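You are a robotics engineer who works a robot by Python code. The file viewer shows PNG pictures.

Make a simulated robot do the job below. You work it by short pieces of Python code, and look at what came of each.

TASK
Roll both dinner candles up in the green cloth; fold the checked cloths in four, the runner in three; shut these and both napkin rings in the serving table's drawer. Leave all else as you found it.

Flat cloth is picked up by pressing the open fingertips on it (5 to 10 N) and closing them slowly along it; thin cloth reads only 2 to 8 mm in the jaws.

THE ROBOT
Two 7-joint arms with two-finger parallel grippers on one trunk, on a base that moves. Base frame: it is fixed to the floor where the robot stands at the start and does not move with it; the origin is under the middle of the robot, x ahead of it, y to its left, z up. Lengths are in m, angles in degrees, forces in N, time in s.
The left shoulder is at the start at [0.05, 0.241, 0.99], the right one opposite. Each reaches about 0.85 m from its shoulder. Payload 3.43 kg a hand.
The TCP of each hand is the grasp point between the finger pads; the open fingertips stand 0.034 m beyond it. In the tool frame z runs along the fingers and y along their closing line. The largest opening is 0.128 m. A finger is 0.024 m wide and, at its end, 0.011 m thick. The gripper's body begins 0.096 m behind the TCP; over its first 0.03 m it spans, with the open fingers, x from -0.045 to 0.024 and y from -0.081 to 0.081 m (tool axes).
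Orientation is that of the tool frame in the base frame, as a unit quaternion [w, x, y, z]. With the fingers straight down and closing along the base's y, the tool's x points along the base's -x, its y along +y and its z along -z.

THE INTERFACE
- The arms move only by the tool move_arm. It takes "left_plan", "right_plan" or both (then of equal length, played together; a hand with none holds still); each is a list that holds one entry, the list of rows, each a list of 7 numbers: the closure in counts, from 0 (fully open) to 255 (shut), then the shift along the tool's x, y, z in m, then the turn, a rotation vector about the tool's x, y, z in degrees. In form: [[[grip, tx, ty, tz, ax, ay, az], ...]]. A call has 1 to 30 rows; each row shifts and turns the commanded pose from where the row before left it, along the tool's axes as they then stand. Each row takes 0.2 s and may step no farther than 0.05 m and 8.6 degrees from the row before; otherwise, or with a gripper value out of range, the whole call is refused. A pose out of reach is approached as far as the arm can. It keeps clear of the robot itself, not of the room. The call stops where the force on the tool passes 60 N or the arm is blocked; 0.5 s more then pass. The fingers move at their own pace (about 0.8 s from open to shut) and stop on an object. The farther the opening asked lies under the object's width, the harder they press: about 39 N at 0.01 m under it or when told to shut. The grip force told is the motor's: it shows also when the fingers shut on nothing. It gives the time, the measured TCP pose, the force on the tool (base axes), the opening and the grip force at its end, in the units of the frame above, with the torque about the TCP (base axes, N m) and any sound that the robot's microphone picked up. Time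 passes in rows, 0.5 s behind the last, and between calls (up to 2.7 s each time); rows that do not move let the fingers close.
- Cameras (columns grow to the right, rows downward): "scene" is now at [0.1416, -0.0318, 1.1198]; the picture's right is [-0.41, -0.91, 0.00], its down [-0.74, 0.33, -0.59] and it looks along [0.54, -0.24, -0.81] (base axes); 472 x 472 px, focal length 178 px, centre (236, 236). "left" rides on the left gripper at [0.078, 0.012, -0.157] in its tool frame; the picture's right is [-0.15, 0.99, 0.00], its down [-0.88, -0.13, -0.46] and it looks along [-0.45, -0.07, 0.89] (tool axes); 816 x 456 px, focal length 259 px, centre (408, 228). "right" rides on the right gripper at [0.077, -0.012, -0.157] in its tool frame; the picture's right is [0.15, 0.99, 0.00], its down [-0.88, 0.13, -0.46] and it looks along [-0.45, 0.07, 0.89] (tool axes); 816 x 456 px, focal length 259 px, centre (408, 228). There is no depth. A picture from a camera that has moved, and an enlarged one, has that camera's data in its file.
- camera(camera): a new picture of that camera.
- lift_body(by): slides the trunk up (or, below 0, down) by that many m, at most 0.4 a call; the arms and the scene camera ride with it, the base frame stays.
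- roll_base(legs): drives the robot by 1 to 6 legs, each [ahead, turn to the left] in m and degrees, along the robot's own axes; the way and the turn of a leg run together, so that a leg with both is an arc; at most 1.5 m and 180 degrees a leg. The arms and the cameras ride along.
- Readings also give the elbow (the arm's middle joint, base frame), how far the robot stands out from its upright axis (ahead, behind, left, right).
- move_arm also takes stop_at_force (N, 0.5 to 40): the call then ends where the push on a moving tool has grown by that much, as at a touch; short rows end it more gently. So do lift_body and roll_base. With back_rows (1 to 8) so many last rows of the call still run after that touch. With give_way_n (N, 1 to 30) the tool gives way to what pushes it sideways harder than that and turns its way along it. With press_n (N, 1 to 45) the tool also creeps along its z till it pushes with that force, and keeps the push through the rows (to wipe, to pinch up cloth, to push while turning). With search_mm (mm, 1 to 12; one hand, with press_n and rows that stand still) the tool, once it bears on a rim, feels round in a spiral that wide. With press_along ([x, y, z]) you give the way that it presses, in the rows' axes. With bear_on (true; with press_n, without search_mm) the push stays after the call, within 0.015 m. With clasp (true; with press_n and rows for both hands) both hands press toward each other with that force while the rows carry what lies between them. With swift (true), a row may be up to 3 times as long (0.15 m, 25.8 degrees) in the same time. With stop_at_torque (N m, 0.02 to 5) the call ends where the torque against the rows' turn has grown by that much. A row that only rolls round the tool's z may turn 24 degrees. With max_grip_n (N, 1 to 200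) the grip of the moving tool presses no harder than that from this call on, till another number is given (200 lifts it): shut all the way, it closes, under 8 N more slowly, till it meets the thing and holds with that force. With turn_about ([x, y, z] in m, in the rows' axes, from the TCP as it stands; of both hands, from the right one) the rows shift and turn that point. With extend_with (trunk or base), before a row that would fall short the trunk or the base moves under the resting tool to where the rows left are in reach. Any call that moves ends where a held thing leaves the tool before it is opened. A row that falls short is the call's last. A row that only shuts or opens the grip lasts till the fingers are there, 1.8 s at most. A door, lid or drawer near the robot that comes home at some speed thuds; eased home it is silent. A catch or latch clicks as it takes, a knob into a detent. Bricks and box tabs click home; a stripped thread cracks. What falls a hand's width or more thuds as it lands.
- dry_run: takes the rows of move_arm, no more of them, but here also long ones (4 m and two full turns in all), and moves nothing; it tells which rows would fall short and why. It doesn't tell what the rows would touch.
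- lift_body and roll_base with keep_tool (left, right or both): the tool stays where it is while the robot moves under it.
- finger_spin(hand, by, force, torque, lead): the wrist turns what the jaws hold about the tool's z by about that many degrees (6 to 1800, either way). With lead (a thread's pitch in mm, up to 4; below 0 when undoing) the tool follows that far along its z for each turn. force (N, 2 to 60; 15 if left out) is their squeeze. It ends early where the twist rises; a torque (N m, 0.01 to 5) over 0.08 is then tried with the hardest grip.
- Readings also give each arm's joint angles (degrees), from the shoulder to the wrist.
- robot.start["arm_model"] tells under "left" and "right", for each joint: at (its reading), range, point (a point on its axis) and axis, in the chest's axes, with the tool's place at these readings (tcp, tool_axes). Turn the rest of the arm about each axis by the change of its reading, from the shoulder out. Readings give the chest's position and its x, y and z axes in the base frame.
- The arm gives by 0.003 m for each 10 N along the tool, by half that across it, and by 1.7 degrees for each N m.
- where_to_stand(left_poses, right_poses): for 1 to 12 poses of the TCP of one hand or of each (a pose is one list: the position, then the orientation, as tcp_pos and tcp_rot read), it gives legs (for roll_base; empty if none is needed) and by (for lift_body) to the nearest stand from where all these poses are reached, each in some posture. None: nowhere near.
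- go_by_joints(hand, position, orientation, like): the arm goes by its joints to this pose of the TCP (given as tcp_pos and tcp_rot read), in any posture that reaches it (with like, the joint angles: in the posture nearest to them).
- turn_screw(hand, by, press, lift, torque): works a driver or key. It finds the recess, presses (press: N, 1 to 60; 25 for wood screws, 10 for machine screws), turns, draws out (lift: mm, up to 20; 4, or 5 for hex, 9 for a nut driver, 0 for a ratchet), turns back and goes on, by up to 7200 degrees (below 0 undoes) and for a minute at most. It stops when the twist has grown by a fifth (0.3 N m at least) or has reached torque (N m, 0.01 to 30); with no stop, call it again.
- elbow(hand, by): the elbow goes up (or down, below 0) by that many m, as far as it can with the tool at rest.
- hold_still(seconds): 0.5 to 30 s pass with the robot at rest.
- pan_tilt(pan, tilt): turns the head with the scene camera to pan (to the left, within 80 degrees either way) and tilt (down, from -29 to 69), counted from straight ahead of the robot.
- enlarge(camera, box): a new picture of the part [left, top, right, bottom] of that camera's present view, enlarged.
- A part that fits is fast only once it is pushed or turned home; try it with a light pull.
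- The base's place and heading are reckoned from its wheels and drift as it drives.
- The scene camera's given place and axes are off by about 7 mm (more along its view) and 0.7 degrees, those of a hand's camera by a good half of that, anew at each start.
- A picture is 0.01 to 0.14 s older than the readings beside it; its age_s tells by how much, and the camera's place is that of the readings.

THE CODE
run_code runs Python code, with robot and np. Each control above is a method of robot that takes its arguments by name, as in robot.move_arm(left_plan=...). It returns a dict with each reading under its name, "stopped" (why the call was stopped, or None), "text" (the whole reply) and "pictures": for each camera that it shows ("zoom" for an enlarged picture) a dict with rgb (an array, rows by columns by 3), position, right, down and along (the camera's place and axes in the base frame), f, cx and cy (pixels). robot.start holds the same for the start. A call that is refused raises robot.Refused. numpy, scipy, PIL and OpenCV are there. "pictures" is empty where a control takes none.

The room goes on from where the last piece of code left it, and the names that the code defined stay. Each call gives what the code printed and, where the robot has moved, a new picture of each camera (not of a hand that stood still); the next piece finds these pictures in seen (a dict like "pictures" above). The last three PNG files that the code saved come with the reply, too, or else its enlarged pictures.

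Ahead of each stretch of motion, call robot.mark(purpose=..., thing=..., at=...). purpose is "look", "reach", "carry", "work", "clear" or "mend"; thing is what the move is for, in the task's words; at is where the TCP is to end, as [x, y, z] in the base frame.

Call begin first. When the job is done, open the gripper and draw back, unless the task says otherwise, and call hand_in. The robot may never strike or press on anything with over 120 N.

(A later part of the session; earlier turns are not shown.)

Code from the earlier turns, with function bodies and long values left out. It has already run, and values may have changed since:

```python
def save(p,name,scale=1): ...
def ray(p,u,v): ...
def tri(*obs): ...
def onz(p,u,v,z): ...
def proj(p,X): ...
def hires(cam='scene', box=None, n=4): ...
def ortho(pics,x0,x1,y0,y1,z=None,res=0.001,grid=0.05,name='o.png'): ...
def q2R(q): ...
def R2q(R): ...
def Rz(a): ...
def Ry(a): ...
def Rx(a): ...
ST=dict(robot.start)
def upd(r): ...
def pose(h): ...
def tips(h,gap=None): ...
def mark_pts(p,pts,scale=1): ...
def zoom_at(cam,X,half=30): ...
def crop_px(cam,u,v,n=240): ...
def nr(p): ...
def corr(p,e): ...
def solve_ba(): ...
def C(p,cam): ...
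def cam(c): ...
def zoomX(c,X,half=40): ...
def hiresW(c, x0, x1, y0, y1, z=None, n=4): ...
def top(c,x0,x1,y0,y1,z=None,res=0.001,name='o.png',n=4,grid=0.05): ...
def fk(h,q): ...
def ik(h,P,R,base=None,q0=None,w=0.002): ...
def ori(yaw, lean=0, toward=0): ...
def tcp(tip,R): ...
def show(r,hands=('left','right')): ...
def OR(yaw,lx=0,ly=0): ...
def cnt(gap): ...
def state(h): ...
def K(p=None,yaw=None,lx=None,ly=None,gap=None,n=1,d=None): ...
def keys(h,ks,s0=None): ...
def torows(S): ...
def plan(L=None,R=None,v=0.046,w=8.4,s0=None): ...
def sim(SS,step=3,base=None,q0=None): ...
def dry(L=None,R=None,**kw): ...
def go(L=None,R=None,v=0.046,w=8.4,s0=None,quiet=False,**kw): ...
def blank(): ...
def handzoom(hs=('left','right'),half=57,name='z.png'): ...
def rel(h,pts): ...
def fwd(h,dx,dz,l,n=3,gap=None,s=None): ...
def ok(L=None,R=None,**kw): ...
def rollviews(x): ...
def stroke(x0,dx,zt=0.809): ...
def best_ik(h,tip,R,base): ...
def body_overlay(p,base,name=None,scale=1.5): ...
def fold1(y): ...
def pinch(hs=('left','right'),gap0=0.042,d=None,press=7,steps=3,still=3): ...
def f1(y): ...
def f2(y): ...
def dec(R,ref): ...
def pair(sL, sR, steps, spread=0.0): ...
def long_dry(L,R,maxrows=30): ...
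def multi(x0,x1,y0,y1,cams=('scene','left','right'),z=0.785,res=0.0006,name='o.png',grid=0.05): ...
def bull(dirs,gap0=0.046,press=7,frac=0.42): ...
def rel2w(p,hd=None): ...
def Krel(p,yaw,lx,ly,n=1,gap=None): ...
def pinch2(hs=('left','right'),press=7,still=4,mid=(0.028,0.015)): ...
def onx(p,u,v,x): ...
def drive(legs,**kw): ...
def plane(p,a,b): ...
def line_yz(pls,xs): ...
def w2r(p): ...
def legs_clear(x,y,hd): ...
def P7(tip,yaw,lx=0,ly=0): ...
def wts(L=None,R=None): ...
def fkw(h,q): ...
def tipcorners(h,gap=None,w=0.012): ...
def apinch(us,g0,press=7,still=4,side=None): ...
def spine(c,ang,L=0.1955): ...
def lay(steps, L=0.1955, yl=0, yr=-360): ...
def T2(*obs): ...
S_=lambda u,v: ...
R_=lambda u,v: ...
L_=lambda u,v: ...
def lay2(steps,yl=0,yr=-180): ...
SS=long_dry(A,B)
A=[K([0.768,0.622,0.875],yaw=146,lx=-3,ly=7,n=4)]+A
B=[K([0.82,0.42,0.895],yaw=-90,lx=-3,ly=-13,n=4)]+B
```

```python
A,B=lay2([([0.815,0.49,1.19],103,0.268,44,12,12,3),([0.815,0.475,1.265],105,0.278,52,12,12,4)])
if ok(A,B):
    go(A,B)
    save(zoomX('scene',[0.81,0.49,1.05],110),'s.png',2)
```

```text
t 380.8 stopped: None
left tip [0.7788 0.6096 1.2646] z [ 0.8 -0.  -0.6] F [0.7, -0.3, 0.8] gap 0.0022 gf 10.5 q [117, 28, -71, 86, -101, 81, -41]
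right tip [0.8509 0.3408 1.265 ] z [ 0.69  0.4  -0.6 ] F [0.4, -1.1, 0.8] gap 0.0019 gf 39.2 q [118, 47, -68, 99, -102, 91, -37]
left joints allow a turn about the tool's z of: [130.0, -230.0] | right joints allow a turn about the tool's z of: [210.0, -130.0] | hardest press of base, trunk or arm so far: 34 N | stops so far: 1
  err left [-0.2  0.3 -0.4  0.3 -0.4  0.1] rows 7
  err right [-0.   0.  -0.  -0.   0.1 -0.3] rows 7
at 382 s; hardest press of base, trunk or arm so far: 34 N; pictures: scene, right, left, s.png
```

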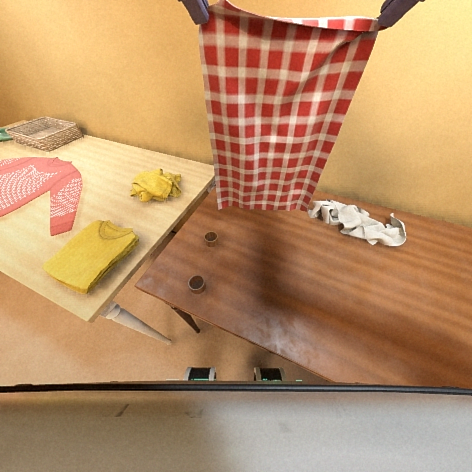

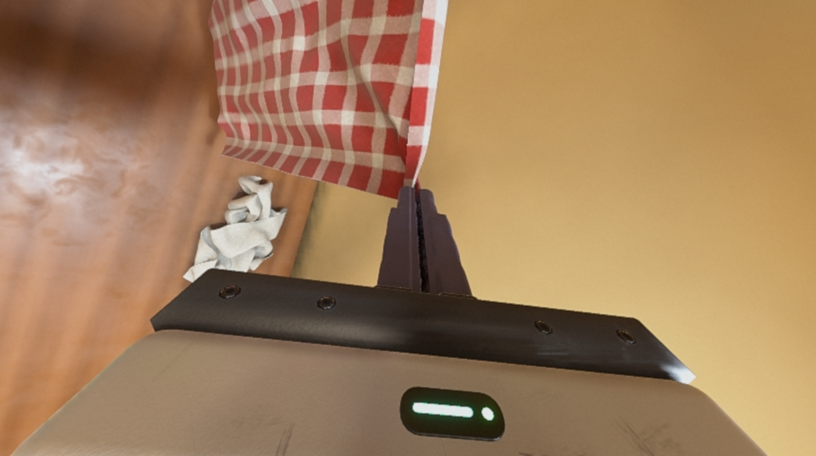

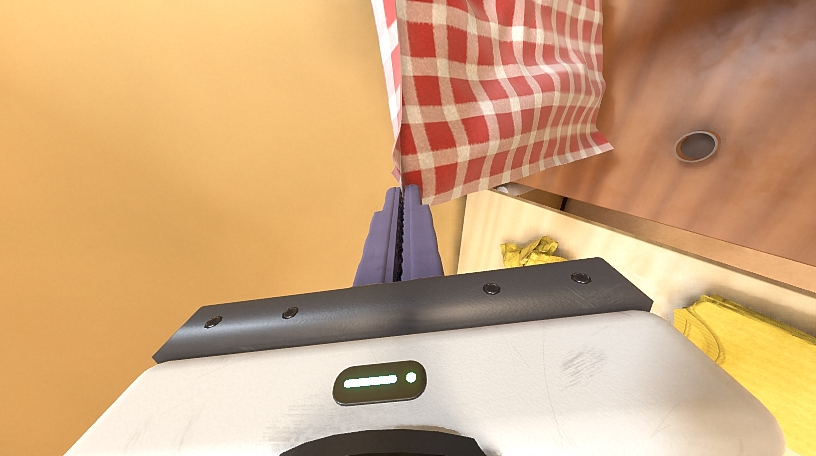

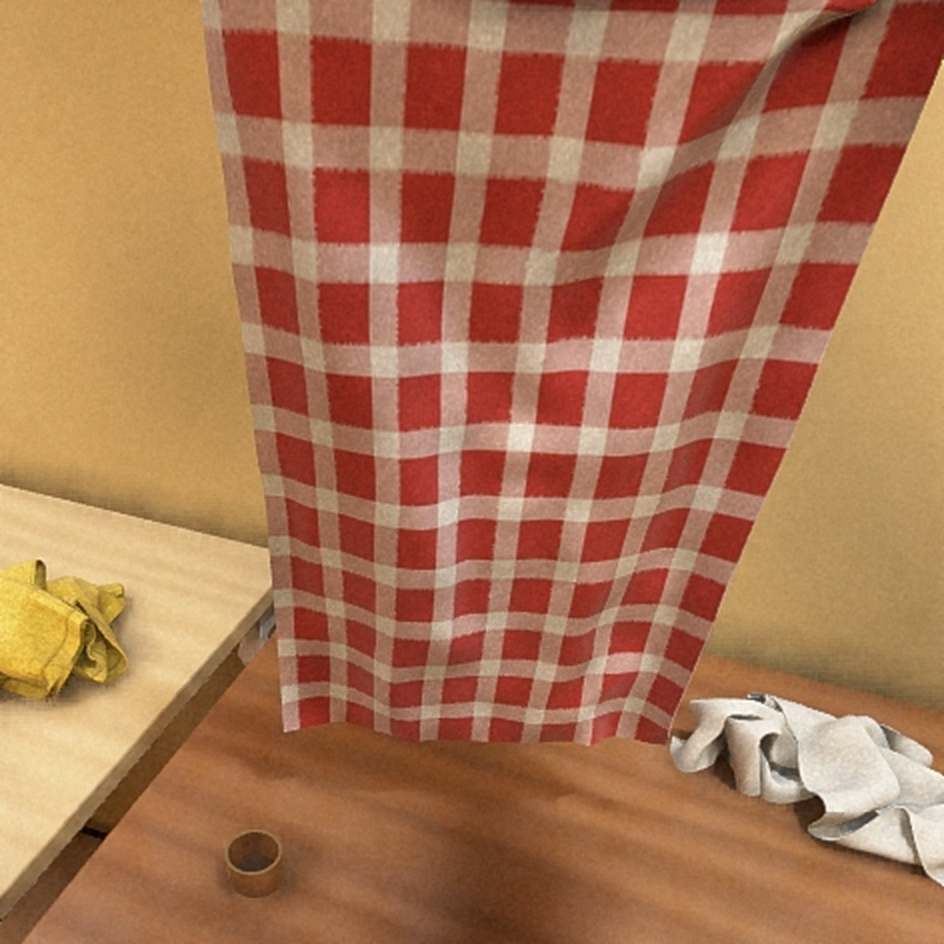

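```python
zs=zoomX('scene',[0.81,0.49,1.05],110);cl=cam('left');cr=cam('right')
BL=tri((zs,142,366.5),(cl,613,149));BR=tri((zs,333.5,372),(cr,223,152));print(BL,BR,np.linalg.norm(BL[0]-BR[0]))
zt=C(robot.enlarge(camera='scene',box=[170,0,420,100])['pictures']['zoom'],'scene');save(zt,'s.png',2)
handzoom(half=70)
```

```text
(array([0.7691, 0.6105, 0.851 ]), array([0.0006, 0.0006])) (array([0.8633, 0.3375, 0.8619]), array([0.0058, 0.0058])) 0.28900077854566414
at 385 s; hardest press of base, trunk or arm so far: 34 N; pictures: s.png, z.png
```

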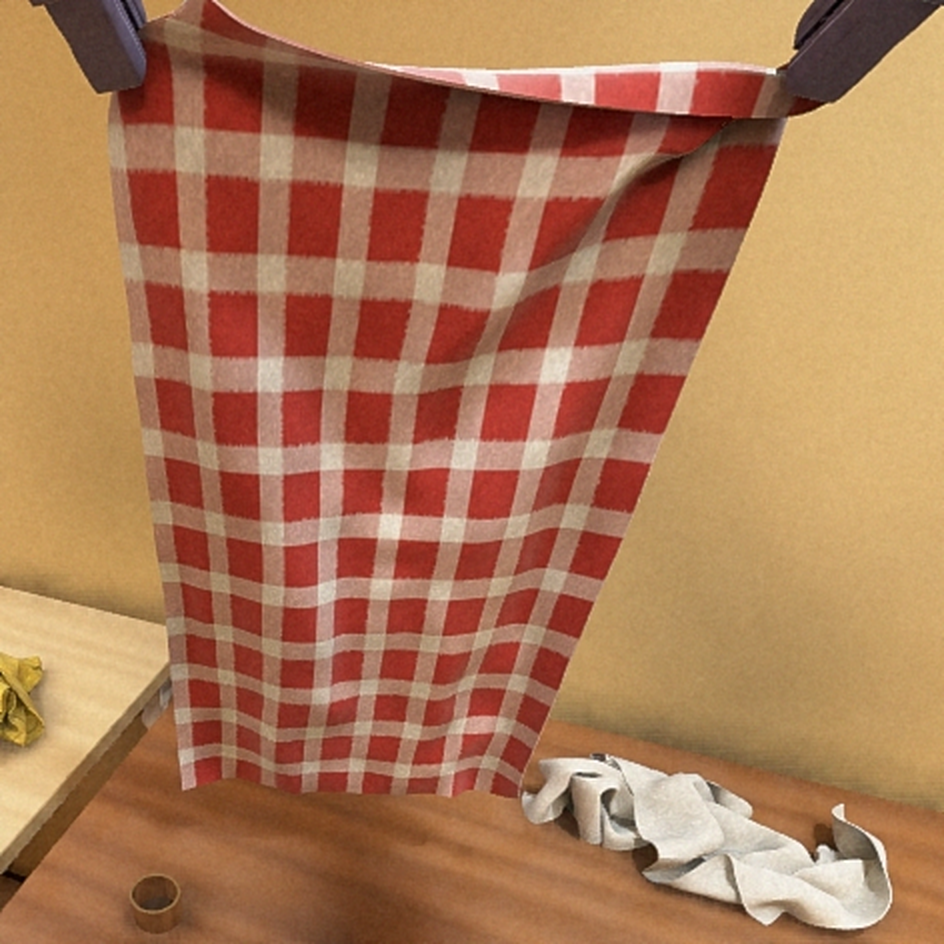

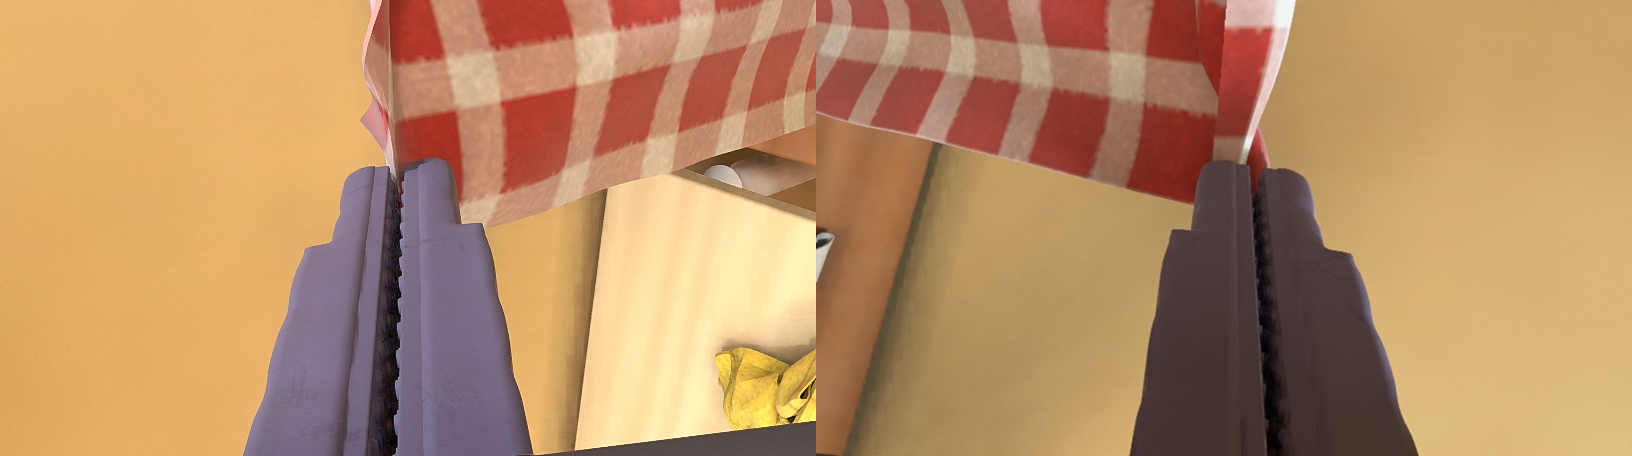

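```python
r=drive([[0,-30]])
print(state('left').round(3),state('right').round(3))
yc=0.275
P1_=[([0.812,0.24,1.235],86,0.281,48,12,12,3),([0.805,yc,1.198],90,0.283,44,12,12,3),([0.735,yc,1.155],90,0.283,36,12,12,3),([0.63,yc,1.075],90,0.283,20,12,12,4),([0.53,yc,0.99],90,0.283,4,12,12,4)]
P2_=[([0.575,yc,0.935],90,0.283,2,12,12,3),([0.645,yc,0.862],90,0.283,-2,12,12,3),([0.705,yc,0.805],90,0.283,-8,12,12,3)]
A,B=lay2(P1_+P2_)
SS=long_dry(A,B);sim(SS,5)
```

```text
t 387.0 stopped: None
hardest press of base, trunk or arm so far: 34 N | stops so far: 1
[0.2415, 0.3273, -7.7] [0.2418, 0.3262, 1.1306] [0.62, 0.28, 0.44, 0.53]
[  0.849   0.303   1.265  69.48  -46.22   26.815 255.   ] [ 7.7700e-01  3.4000e-02  1.2640e+00 -9.9061e+01 -5.3069e+01 -1.7400e-01
  2.5500e+02]
[3 3 3 4 4 3 3 3] idx [1, 2, 3, 4, 5, 6, 7, 8, 9, 10, 11, 12, 13, 14, 15, 16, 17, 18, 19, 20, 21, 22, 23, 24, 25, 26]
every row is in reach
left 5 [0.812 0.411 1.211] [ 84. -44.  14.] [117  42 -72 103 -99  92 -27] 0.0 [0.56 0.72 1.24]
left 10 [0.71  0.416 1.137] [ 87. -32.  13.] [116  47 -71 118 -85  97 -12] 0.0 [0.55 0.74 1.23]
left 15 [0.567 0.416 1.032] [ 89. -11.  12.] [111  51 -71 136 -68  93   6] 0.0 [0.55 0.76 1.21]
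left 20 [0.575 0.416 0.935] [90. -2. 12.] [ 97  54 -81 136 -79  85   0] 0.0 [0.55 0.77 1.16]
left 25 [0.686 0.416 0.822] [91.  6. 12.] [ 83  47 -90 105 -85  78 -24] 0.0 [0.58 0.74 1.1 ]
left 26 [0.705 0.416 0.805] [91.  8. 12.] [ 82  44 -90  98 -84  78 -29] 0.0 [0.58 0.73 1.1 ]
right 5 [0.805 0.128 1.211] [-86. -45. -12.] [112  38 -69  94 -97  85 -43] 0.0 [ 0.47 -0.13  1.23]
right 10 [0.71  0.134 1.137] [-87. -32. -13.] [109  45 -68 109 -86  91 -34] 0.0 [ 0.45 -0.15  1.21]
right 15 [0.567 0.134 1.032] [-89. -11. -12.] [103  55 -69 128 -70  94 -20] 0.0 [ 0.41 -0.18  1.18]
right 20 [0.575 0.134 0.935] [-90.  -2. -12.] [ 91  54 -77 126 -78  89 -25] 0.0 [ 0.43 -0.18  1.14]
right 25 [0.686 0.134 0.822] [-91.   6. -12.] [ 81  37 -85  91 -85  85 -44] 0.0 [ 0.49 -0.12  1.09]
right 26 [0.705 0.134 0.805] [-91.   8. -12.] [ 80  33 -86  82 -84  86 -49] 0.0 [ 0.5  -0.11  1.08]
at 388 s; hardest press of base, trunk or arm so far: 34 N; pictures: scene, right, left
```

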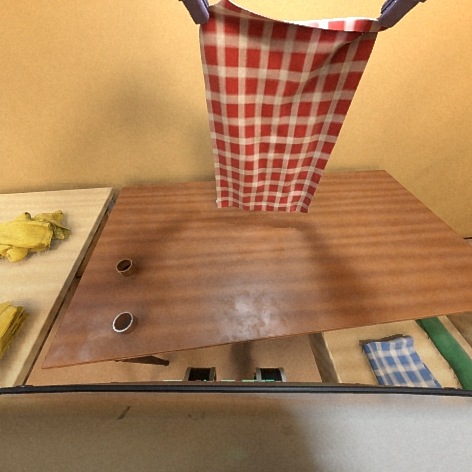

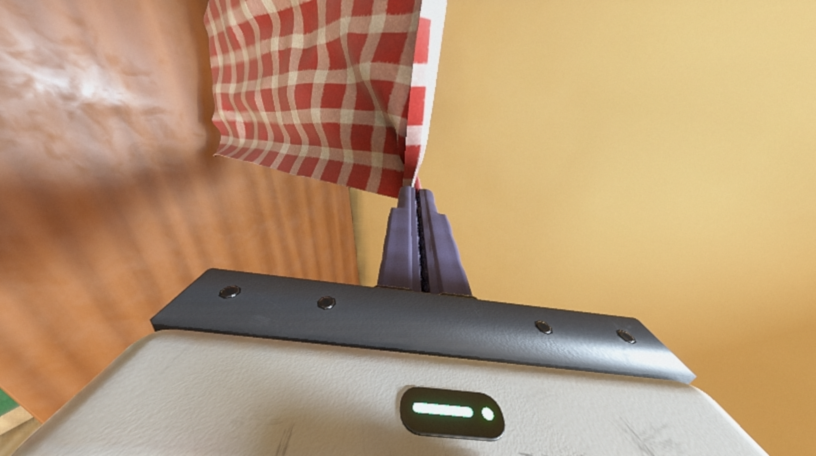

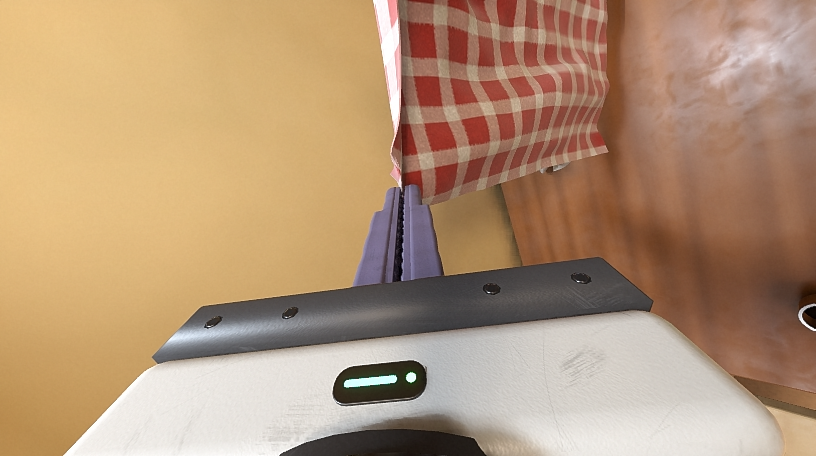

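```python
robot.mark(purpose='work',thing='red checked cloth',at=[0.53,0.128,1.02])
P1_=[([0.815,0.25,1.235],87,0.281,48,12,12,4),([0.812,yc,1.200],90,0.283,45,12,12,4),([0.745,yc,1.160],90,0.283,37,12,12,4),([0.64,yc,1.08],90,0.283,21,12,12,4),([0.535,yc,0.992],90,0.283,4,12,12,5)]
A,B=lay2(P1_)
if ok(A,B):
    go(A,B)
    multi(0.48,0.86,0.06,0.50,cams=('left','right'),z=0.78,res=0.0007)
```

```text
t 394.2 stopped: None
left tip [0.5342 0.4167 0.9921] z [ 0.07 -0.21 -0.98] F [0.1, -0.1, -0.7] gap 0.0022 gf 10.6 q [104, 52, -72, 140, -67, 90, 9]
right tip [0.5346 0.1334 0.9925] z [ 0.07  0.21 -0.97] F [-0.2, -0.2, -0.6] gap 0.0019 gf 39.1 q [98, 56, -70, 132, -68, 94, -18]
left joints allow a turn about the tool's z of: [190.0, -170.0] | right joints allow a turn about the tool's z of: [200.0, -160.0] | hardest press of base, trunk or arm so far: 34 N | stops so far: 1
  err left [-0.8  0.2  0.1 -0.2 -0.  -0.1] rows 21
  err right [-0.4 -0.1  0.5 -0.3 -0.4 -0.1] rows 21
at 395 s; hardest press of base, trunk or arm so far: 34 N; pictures: scene, right, left, o.png
```

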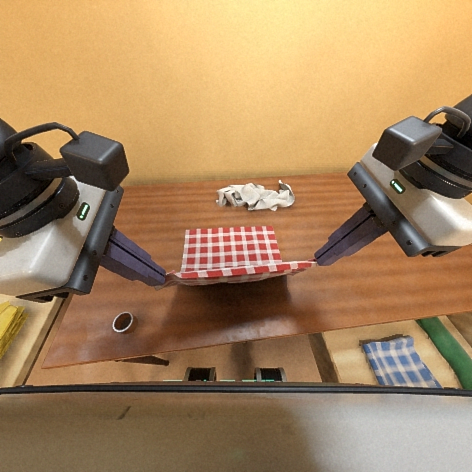

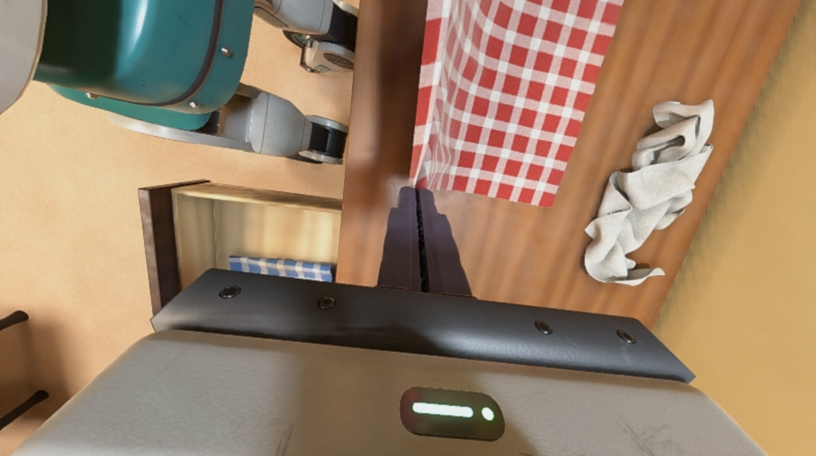

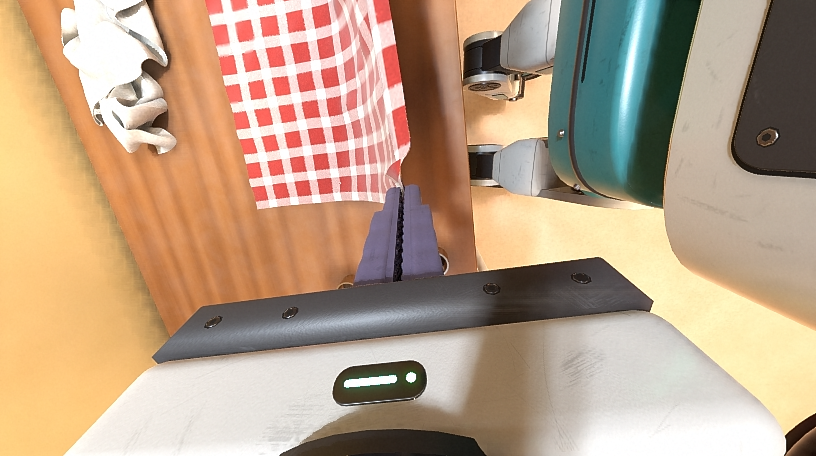

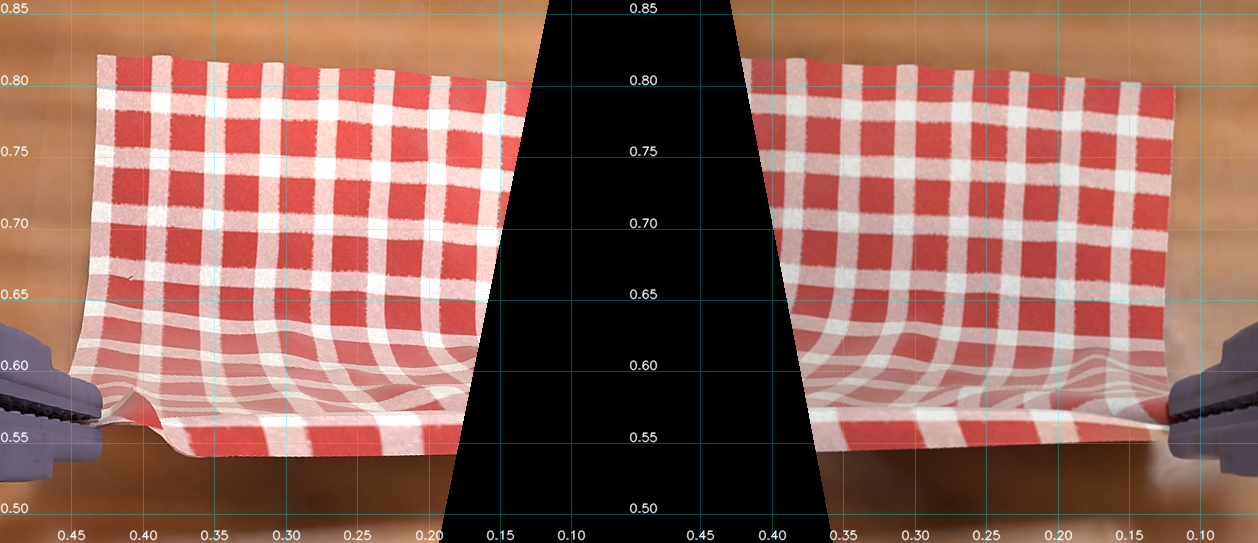

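```python
robot.mark(purpose='work',thing='red checked cloth',at=[0.75,0.13,0.826])
P2_=[([0.58,0.281,0.962],88,0.283,2,12,12,3),([0.655,0.281,0.912],86,0.283,-3,12,12,3),([0.718,0.279,0.848],85,0.283,-9,12,12,3),([0.750,0.2775,0.797],84.4,0.283,-14,12,12,3)]
A,B=lay2(P2_)
if ok(A,B):
    go(A,B)
    multi(0.54,0.86,0.08,0.48,cams=('scene','left','right'),z=0.781,res=0.0007)
    save(zoomX('scene',[0.72,0.28,0.79],60),'s.png',2)
```

```text
t 397.8 stopped: None
left tip [0.7633 0.4184 0.7964] z [-0.25 -0.19 -0.95] F [-0.6, -0.8, -1.3] gap 0.0022 gf 10.0 q [79, 32, -86, 70, -80, 88, -49]
right tip [0.7348 0.1377 0.7956] z [-0.22  0.23 -0.95] F [1.4, 1.1, -0.7] gap 0.0019 gf 39.1 q [79, 24, -85, 63, -81, 90, -52]
left joints allow a turn about the tool's z of: [120.0, -220.0] | right joints allow a turn about the tool's z of: [230.0, -120.0] | hardest press of base, trunk or arm so far: 34 N | stops so far: 1
  err left [-0.5  0.1 -0.6  0.3 -0.1  0.2] rows 12
  err right [-1.4  1.1 -1.4  0.1  0.1  0.2] rows 12
at 398 s; hardest press of base, trunk or arm so far: 34 N; pictures: scene, right, left, o.png, s.png
```

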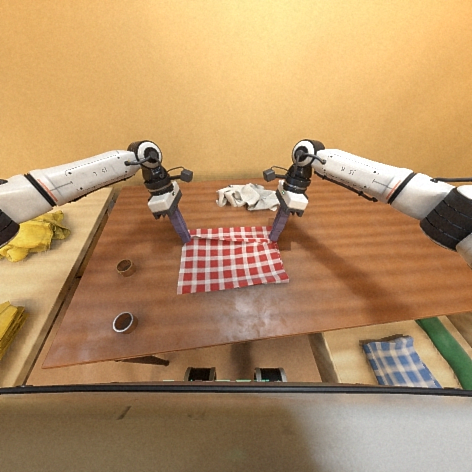

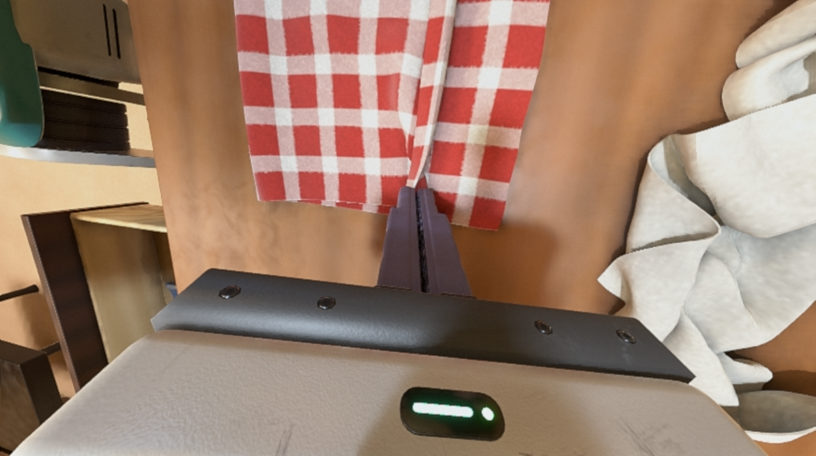

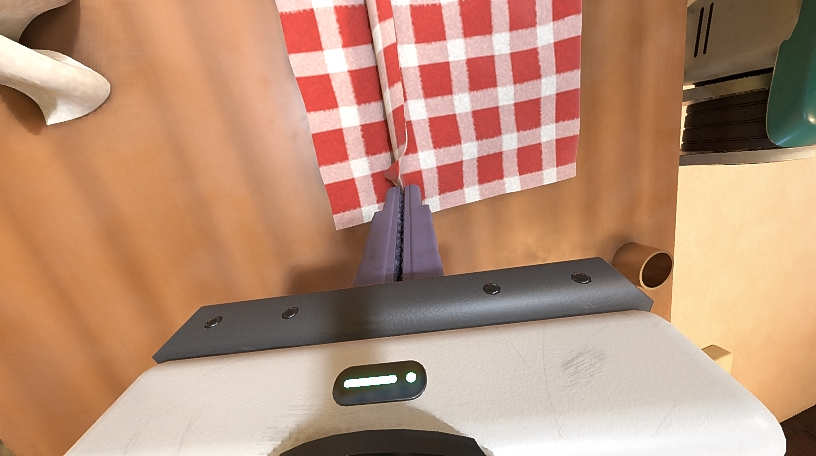

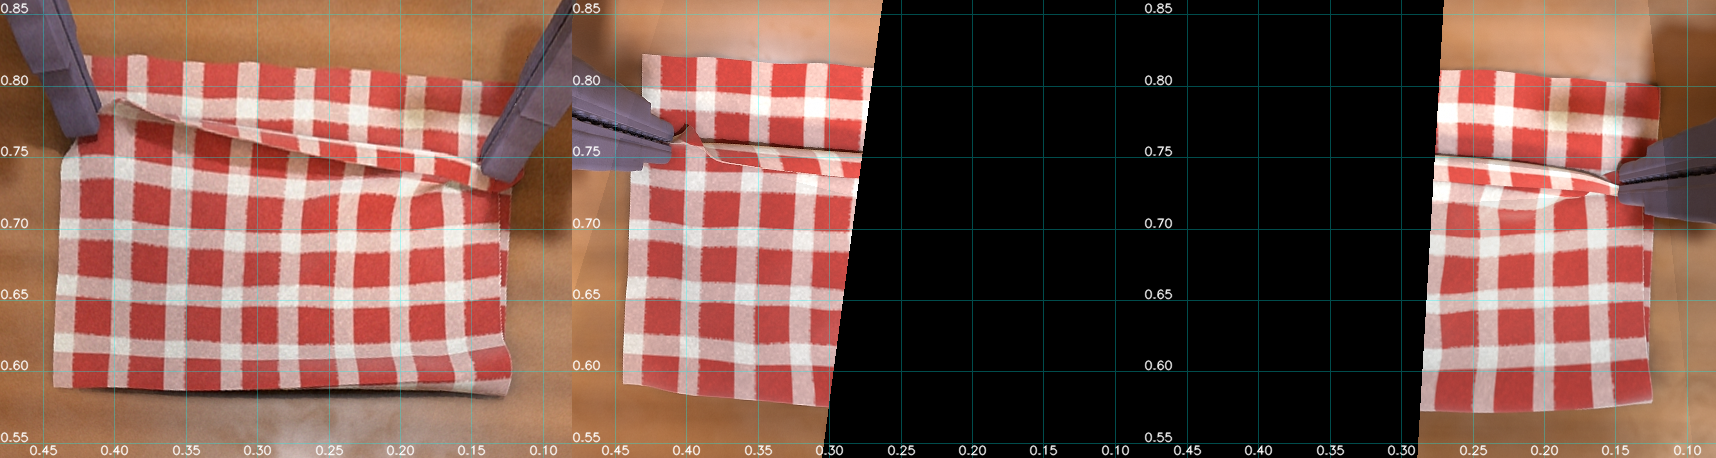

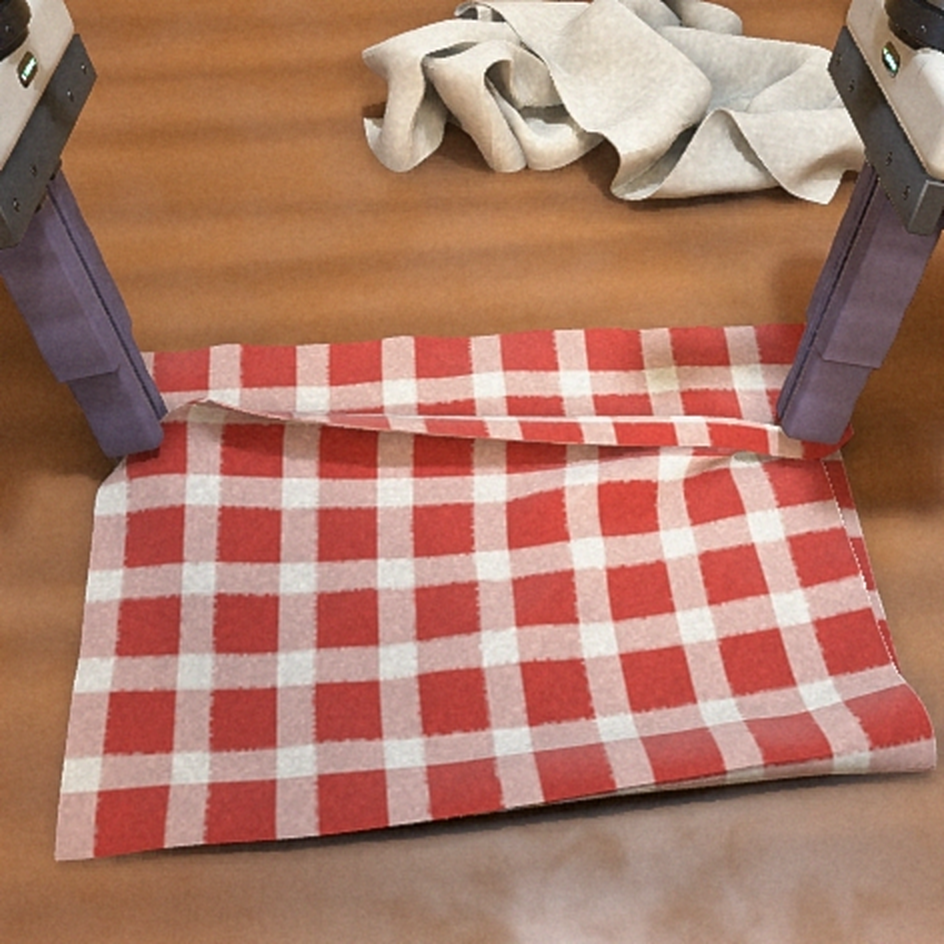

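```python
sl,sr=state('left'),state('right')
Lk=[K(sl[:3]+[0.019,-0.002,-0.004],n=3)];Rk=[K(sr[:3]+[0.011,-0.0025,-0.0035],n=3)]
if ok(Lk,Rk):
    go(Lk,Rk,quiet=True)
    robot.mark(purpose='clear',thing='red checked cloth',at=[0.72,0.13,0.90])
    Lk=[K(d=[0.004,0,0.002],gap=0.035,n=2),K(n=1),K(d=[0.012,0.008,0.05],n=3)]
    Rk=[K(d=[0.004,0,0.002],gap=0.035,n=2),K(n=1),K(d=[0.012,-0.008,0.05],n=3)]
    go(Lk,Rk)
    top('scene',0.54,0.86,0.08,0.48,z=0.782,res=0.0005,n=6)
    save(zoomX('scene',[0.72,0.28,0.79],60),'s.png',2)
```

```text
t 400.5 stopped: None
left tip [0.7988 0.4241 0.8452] z [-0.25 -0.19 -0.95] F [0.1, -0.7, -0.8] gap 0.0352 gf 0.1 q [84, 28, -84, 59, -78, 94, -55]
right tip [0.7622 0.1274 0.8446] z [-0.22  0.23 -0.95] F [0.9, 0.6, -0.4] gap 0.0348 gf 0.0 q [84, 20, -84, 54, -80, 96, -57]
left joints allow a turn about the tool's z of: [110.0, -230.0] | right joints allow a turn about the tool's z of: [230.0, -110.0] | hardest press of base, trunk or arm so far: 34 N | stops so far: 1
  err left [ 0.6  0.1  0.3 -0.1  0.   0.2] rows 6
  err right [ 0.8 -0.1 -0.1  0.   0.   0. ] rows 6
at 400 s; hardest press of base, trunk or arm so far: 34 N; pictures: scene, right, left, o.png, s.png
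```

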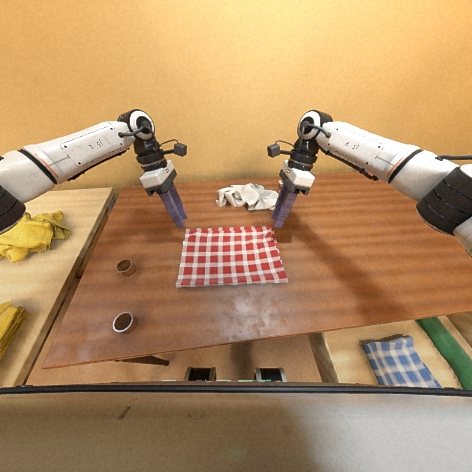

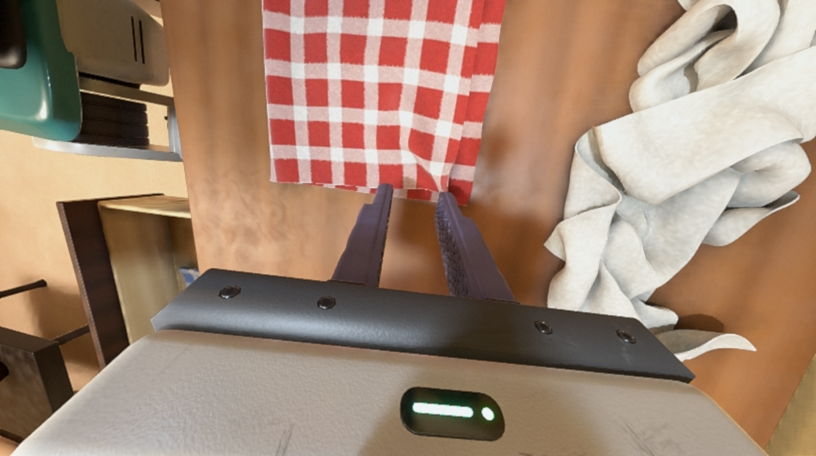

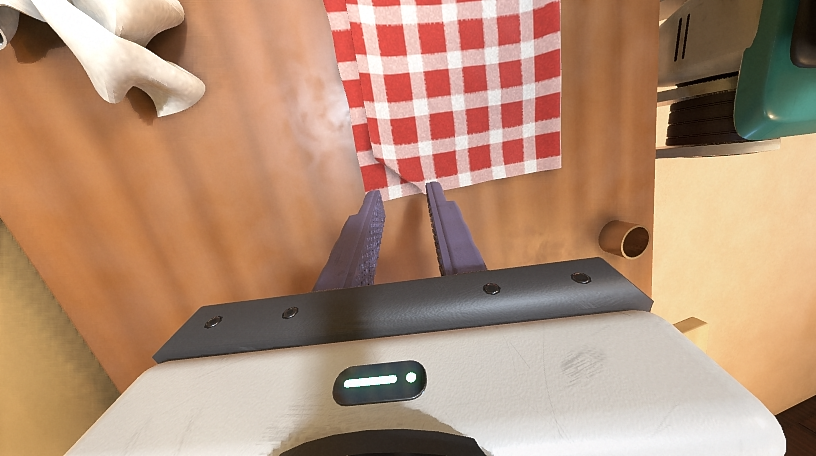

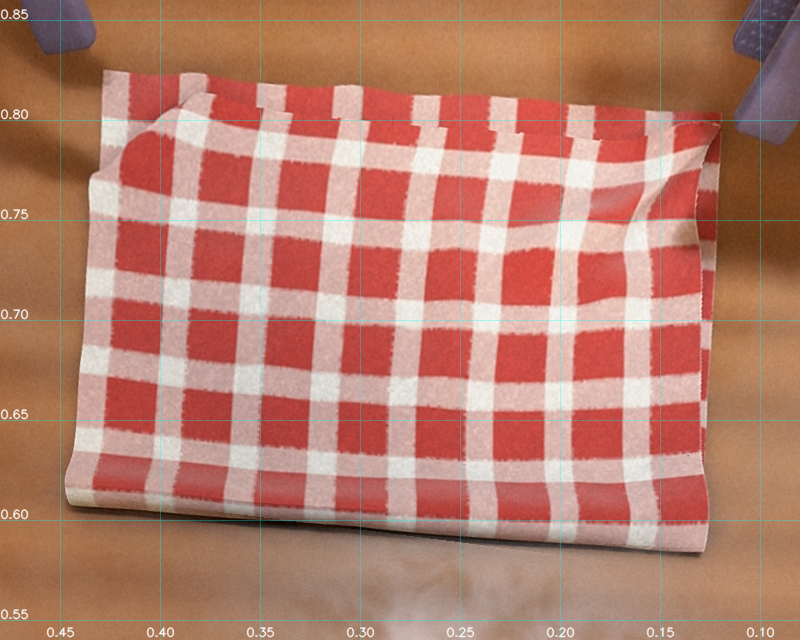

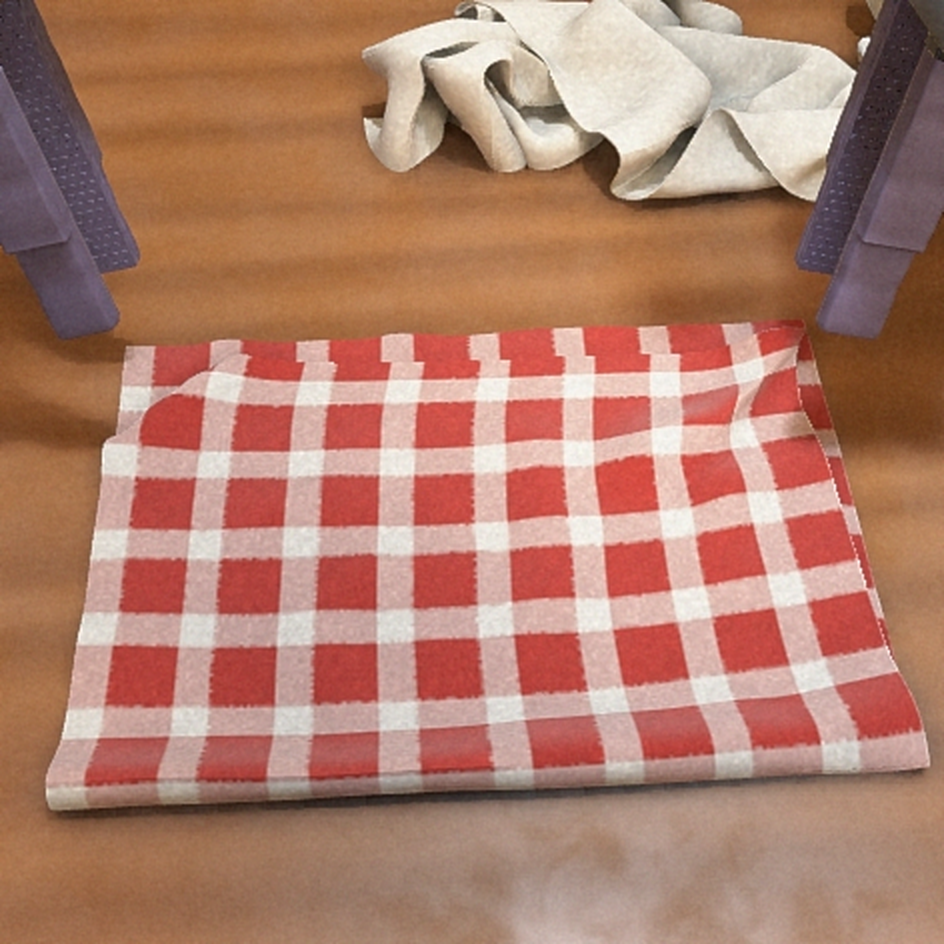

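```python
zl=zoomX('left',[0.79,0.405,0.785],55);save(zl,'l.png',1.6)
zs=zoomX('scene',[0.785,0.40,0.785],16);save(zs,'s.png',1.6)
zr=zoomX('right',[0.77,0.15,0.785],60);save(zr,'r.png',1.3)
```

```text
at 400 s; hardest press of base, trunk or arm so far: 34 N; pictures: l.png, s.png, r.png
```

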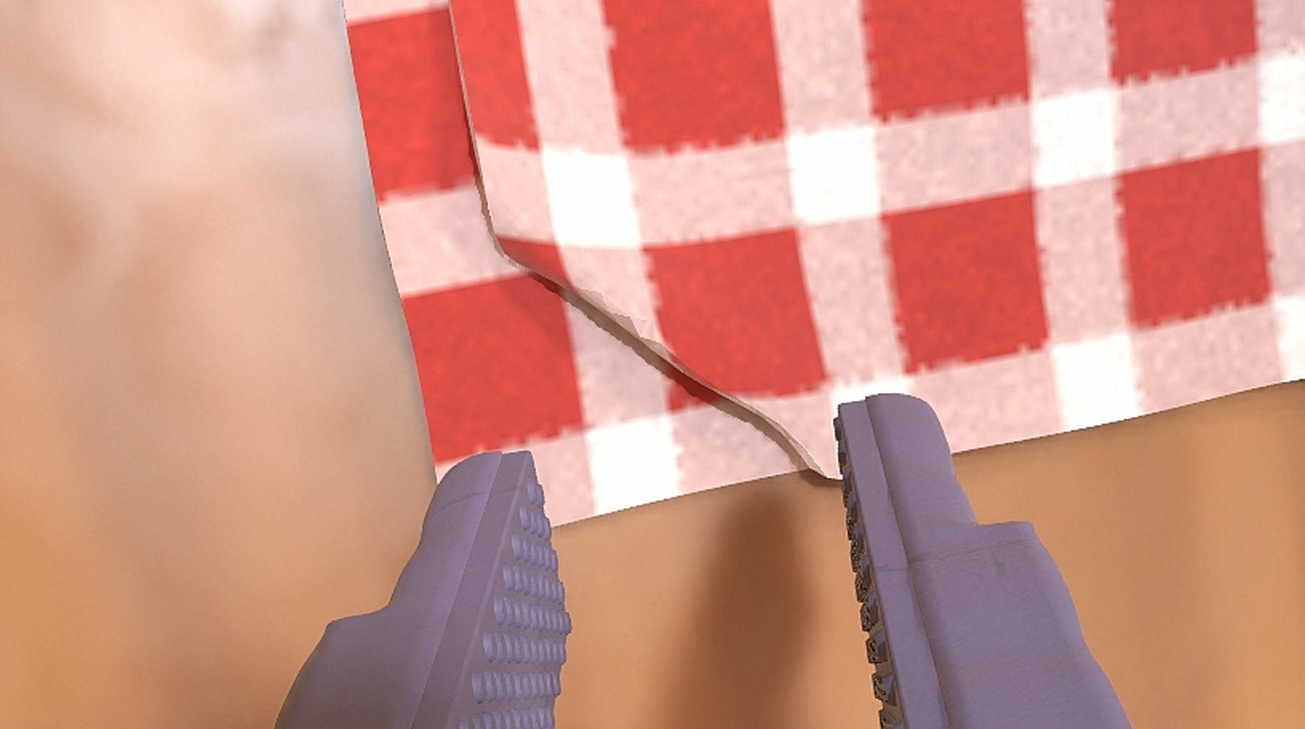

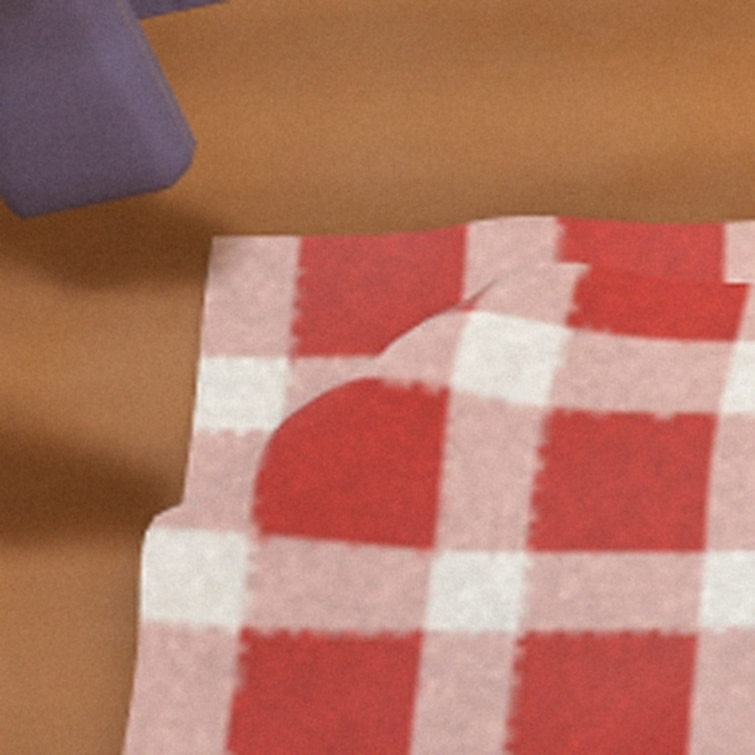

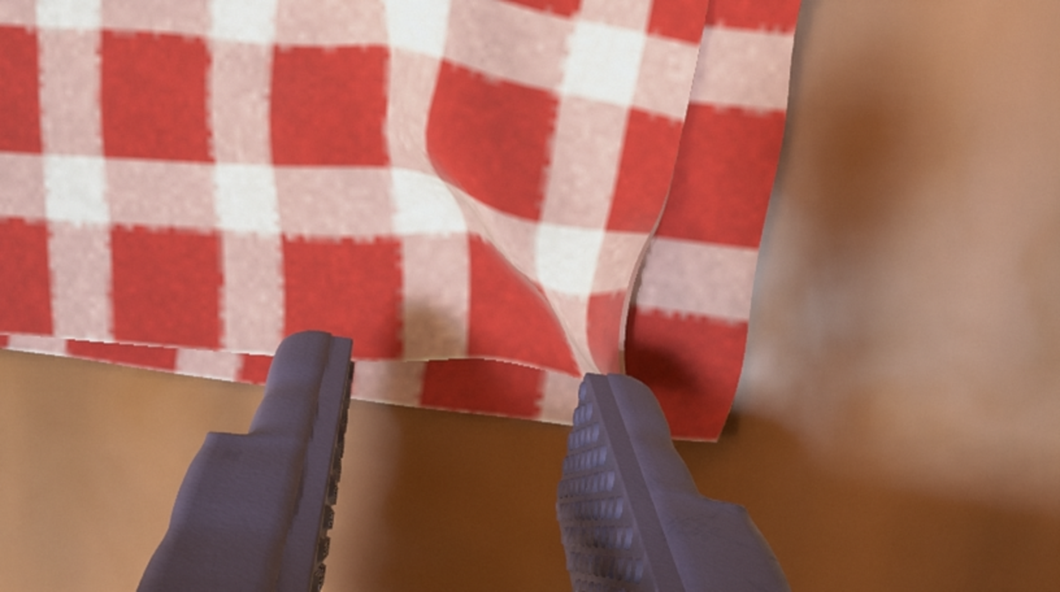

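```python
ch=ST['chest position']
for hd in(-7.7,-15,-20,-25):
    base=(ch[0],ch[1],hd,ch[2])
    for z in(0.783,0.90):
        R=OR(177.4,10,0);a=ik('left',tcp([0.799,0.2765,z],R),R,base,[85,10,-90,55,-90,88,30])
        R=OR(-182.6,-12,0);b=ik('right',tcp([0.608,0.285,z],R),R,base,[90,15,-100,110,-90,75,60])
        print(hd,z,a[:2],b[:2])
print(wts(L=[([0.799,0.2765,0.783],177.4,10,0)],R=[([0.608,0.285,0.783],-182.6,-12,0)]))
blank()
```

```text
-7.7 0.783 (array([ 82.,  -5., -90.,  31., -88.,  90.,  41.]), 0.0) (array([  87.,   12., -104.,  114., -110.,   79.,  100.]), 0.0)
-7.7 0.9 (array([ 93.,  -4., -86.,  35., -84., 101.,  44.]), 0.0) (array([103.,  14., -95., 116., -92.,  84.,  97.]), 0.0)
-15 0.783 (array([ 81.,  12., -90.,  51., -87.,  89.,  52.]), 0.0) (array([  88.,    5., -104.,  108., -109.,   78.,   94.]), 0.0)
-15 0.9 (array([ 92.,  13., -87.,  53., -82., 100.,  54.]), 0.0) (array([102.,   6., -94., 109., -91.,  83.,  91.]), 0.0)
-20 0.783 (array([ 81.,  21., -90.,  61., -87.,  88.,  56.]), 0.0) (array([  88.,   -0., -104.,  103., -108.,   77.,   90.]), 0.0)
-20 0.9 (array([ 92.,  22., -87.,  63., -81.,  99.,  59.]), 0.0) (array([102.,   1., -94., 105., -91.,  82.,  87.]), 0.0)
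-25 0.783 (array([ 81.,  31., -90.,  69., -86.,  87.,  60.]), 0.0) (array([  88.,   -5., -103.,   99., -107.,   76.,   86.]), 0.0)
-25 0.9 (array([ 92.,  31., -87.,  71., -80.,  99.,  63.]), 0.0) (array([102.,  -4., -93., 101., -91.,  82.,  83.]), 0.0)
legs: [[0.0, -30.0]] by: -0.1
at 400 s; hardest press of base, trunk or arm so far: 34 N; pictures: scene, blank.png
```

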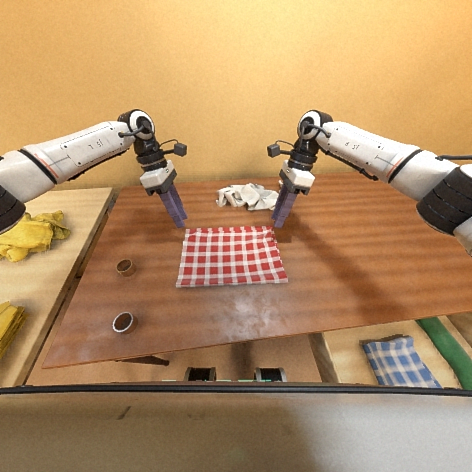

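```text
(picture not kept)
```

```python
robot.mark(purpose='reach',thing='red checked cloth',at=[0.805,0.2765,0.817])
Lk=[K([0.797,0.36,0.865],yaw=128,lx=11,ly=6,n=5),K([0.797,0.285,0.835],yaw=172,lx=10,ly=0,gap=0.038,n=5),K([0.798,0.2765,0.80],yaw=177.4,lx=10,ly=-0.45,n=3)]
Rk=[K([0.675,0.19,0.865],yaw=-138,lx=0,ly=-7,n=5),K([0.612,0.275,0.845],yaw=-178,lx=-11,ly=0,gap=0.038,n=5),K([0.608,0.285,0.815],yaw=-182.6,lx=-12,ly=0.55,n=3)]
test=ok(Lk+[K([0.799,0.2765,0.778],n=2),K([0.78,0.28,0.90],n=3)],Rk+[K([0.608,0.285,0.778],n=2),K([0.589,0.285,0.90],n=3)])
print(test)
if test:
    go(Lk,Rk);handzoom(half=80)
```

```text
True
t 404.0 stopped: None
left tip [0.7971 0.2773 0.7993] z [-0.18  0.01 -0.98] F [-0.3, 1.1, -1.1] gap 0.0381 gf 0.1 q [84, -5, -94, 32, -83, 91, 42]
right tip [0.6074 0.2842 0.8149] z [ 0.2  -0.01 -0.98] F [0.5, -1.6, 0.1] gap 0.0377 gf 0.0 q [86, 14, -96, 115, -108, 86, 97]
left joints allow a turn about the tool's z of: [210.0, -130.0] | right joints allow a turn about the tool's z of: [90.0, -270.0] | hardest press of base, trunk or arm so far: 34 N | stops so far: 1
  err left [-0.9  0.8 -0.7 -0.3  0.2 -0. ] rows 15
  err right [-0.6 -0.8 -0.1  0.2  0.4 -0.2] rows 15
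at 404 s; hardest press of base, trunk or arm so far: 34 N; pictures: scene, right, left, z.png
```

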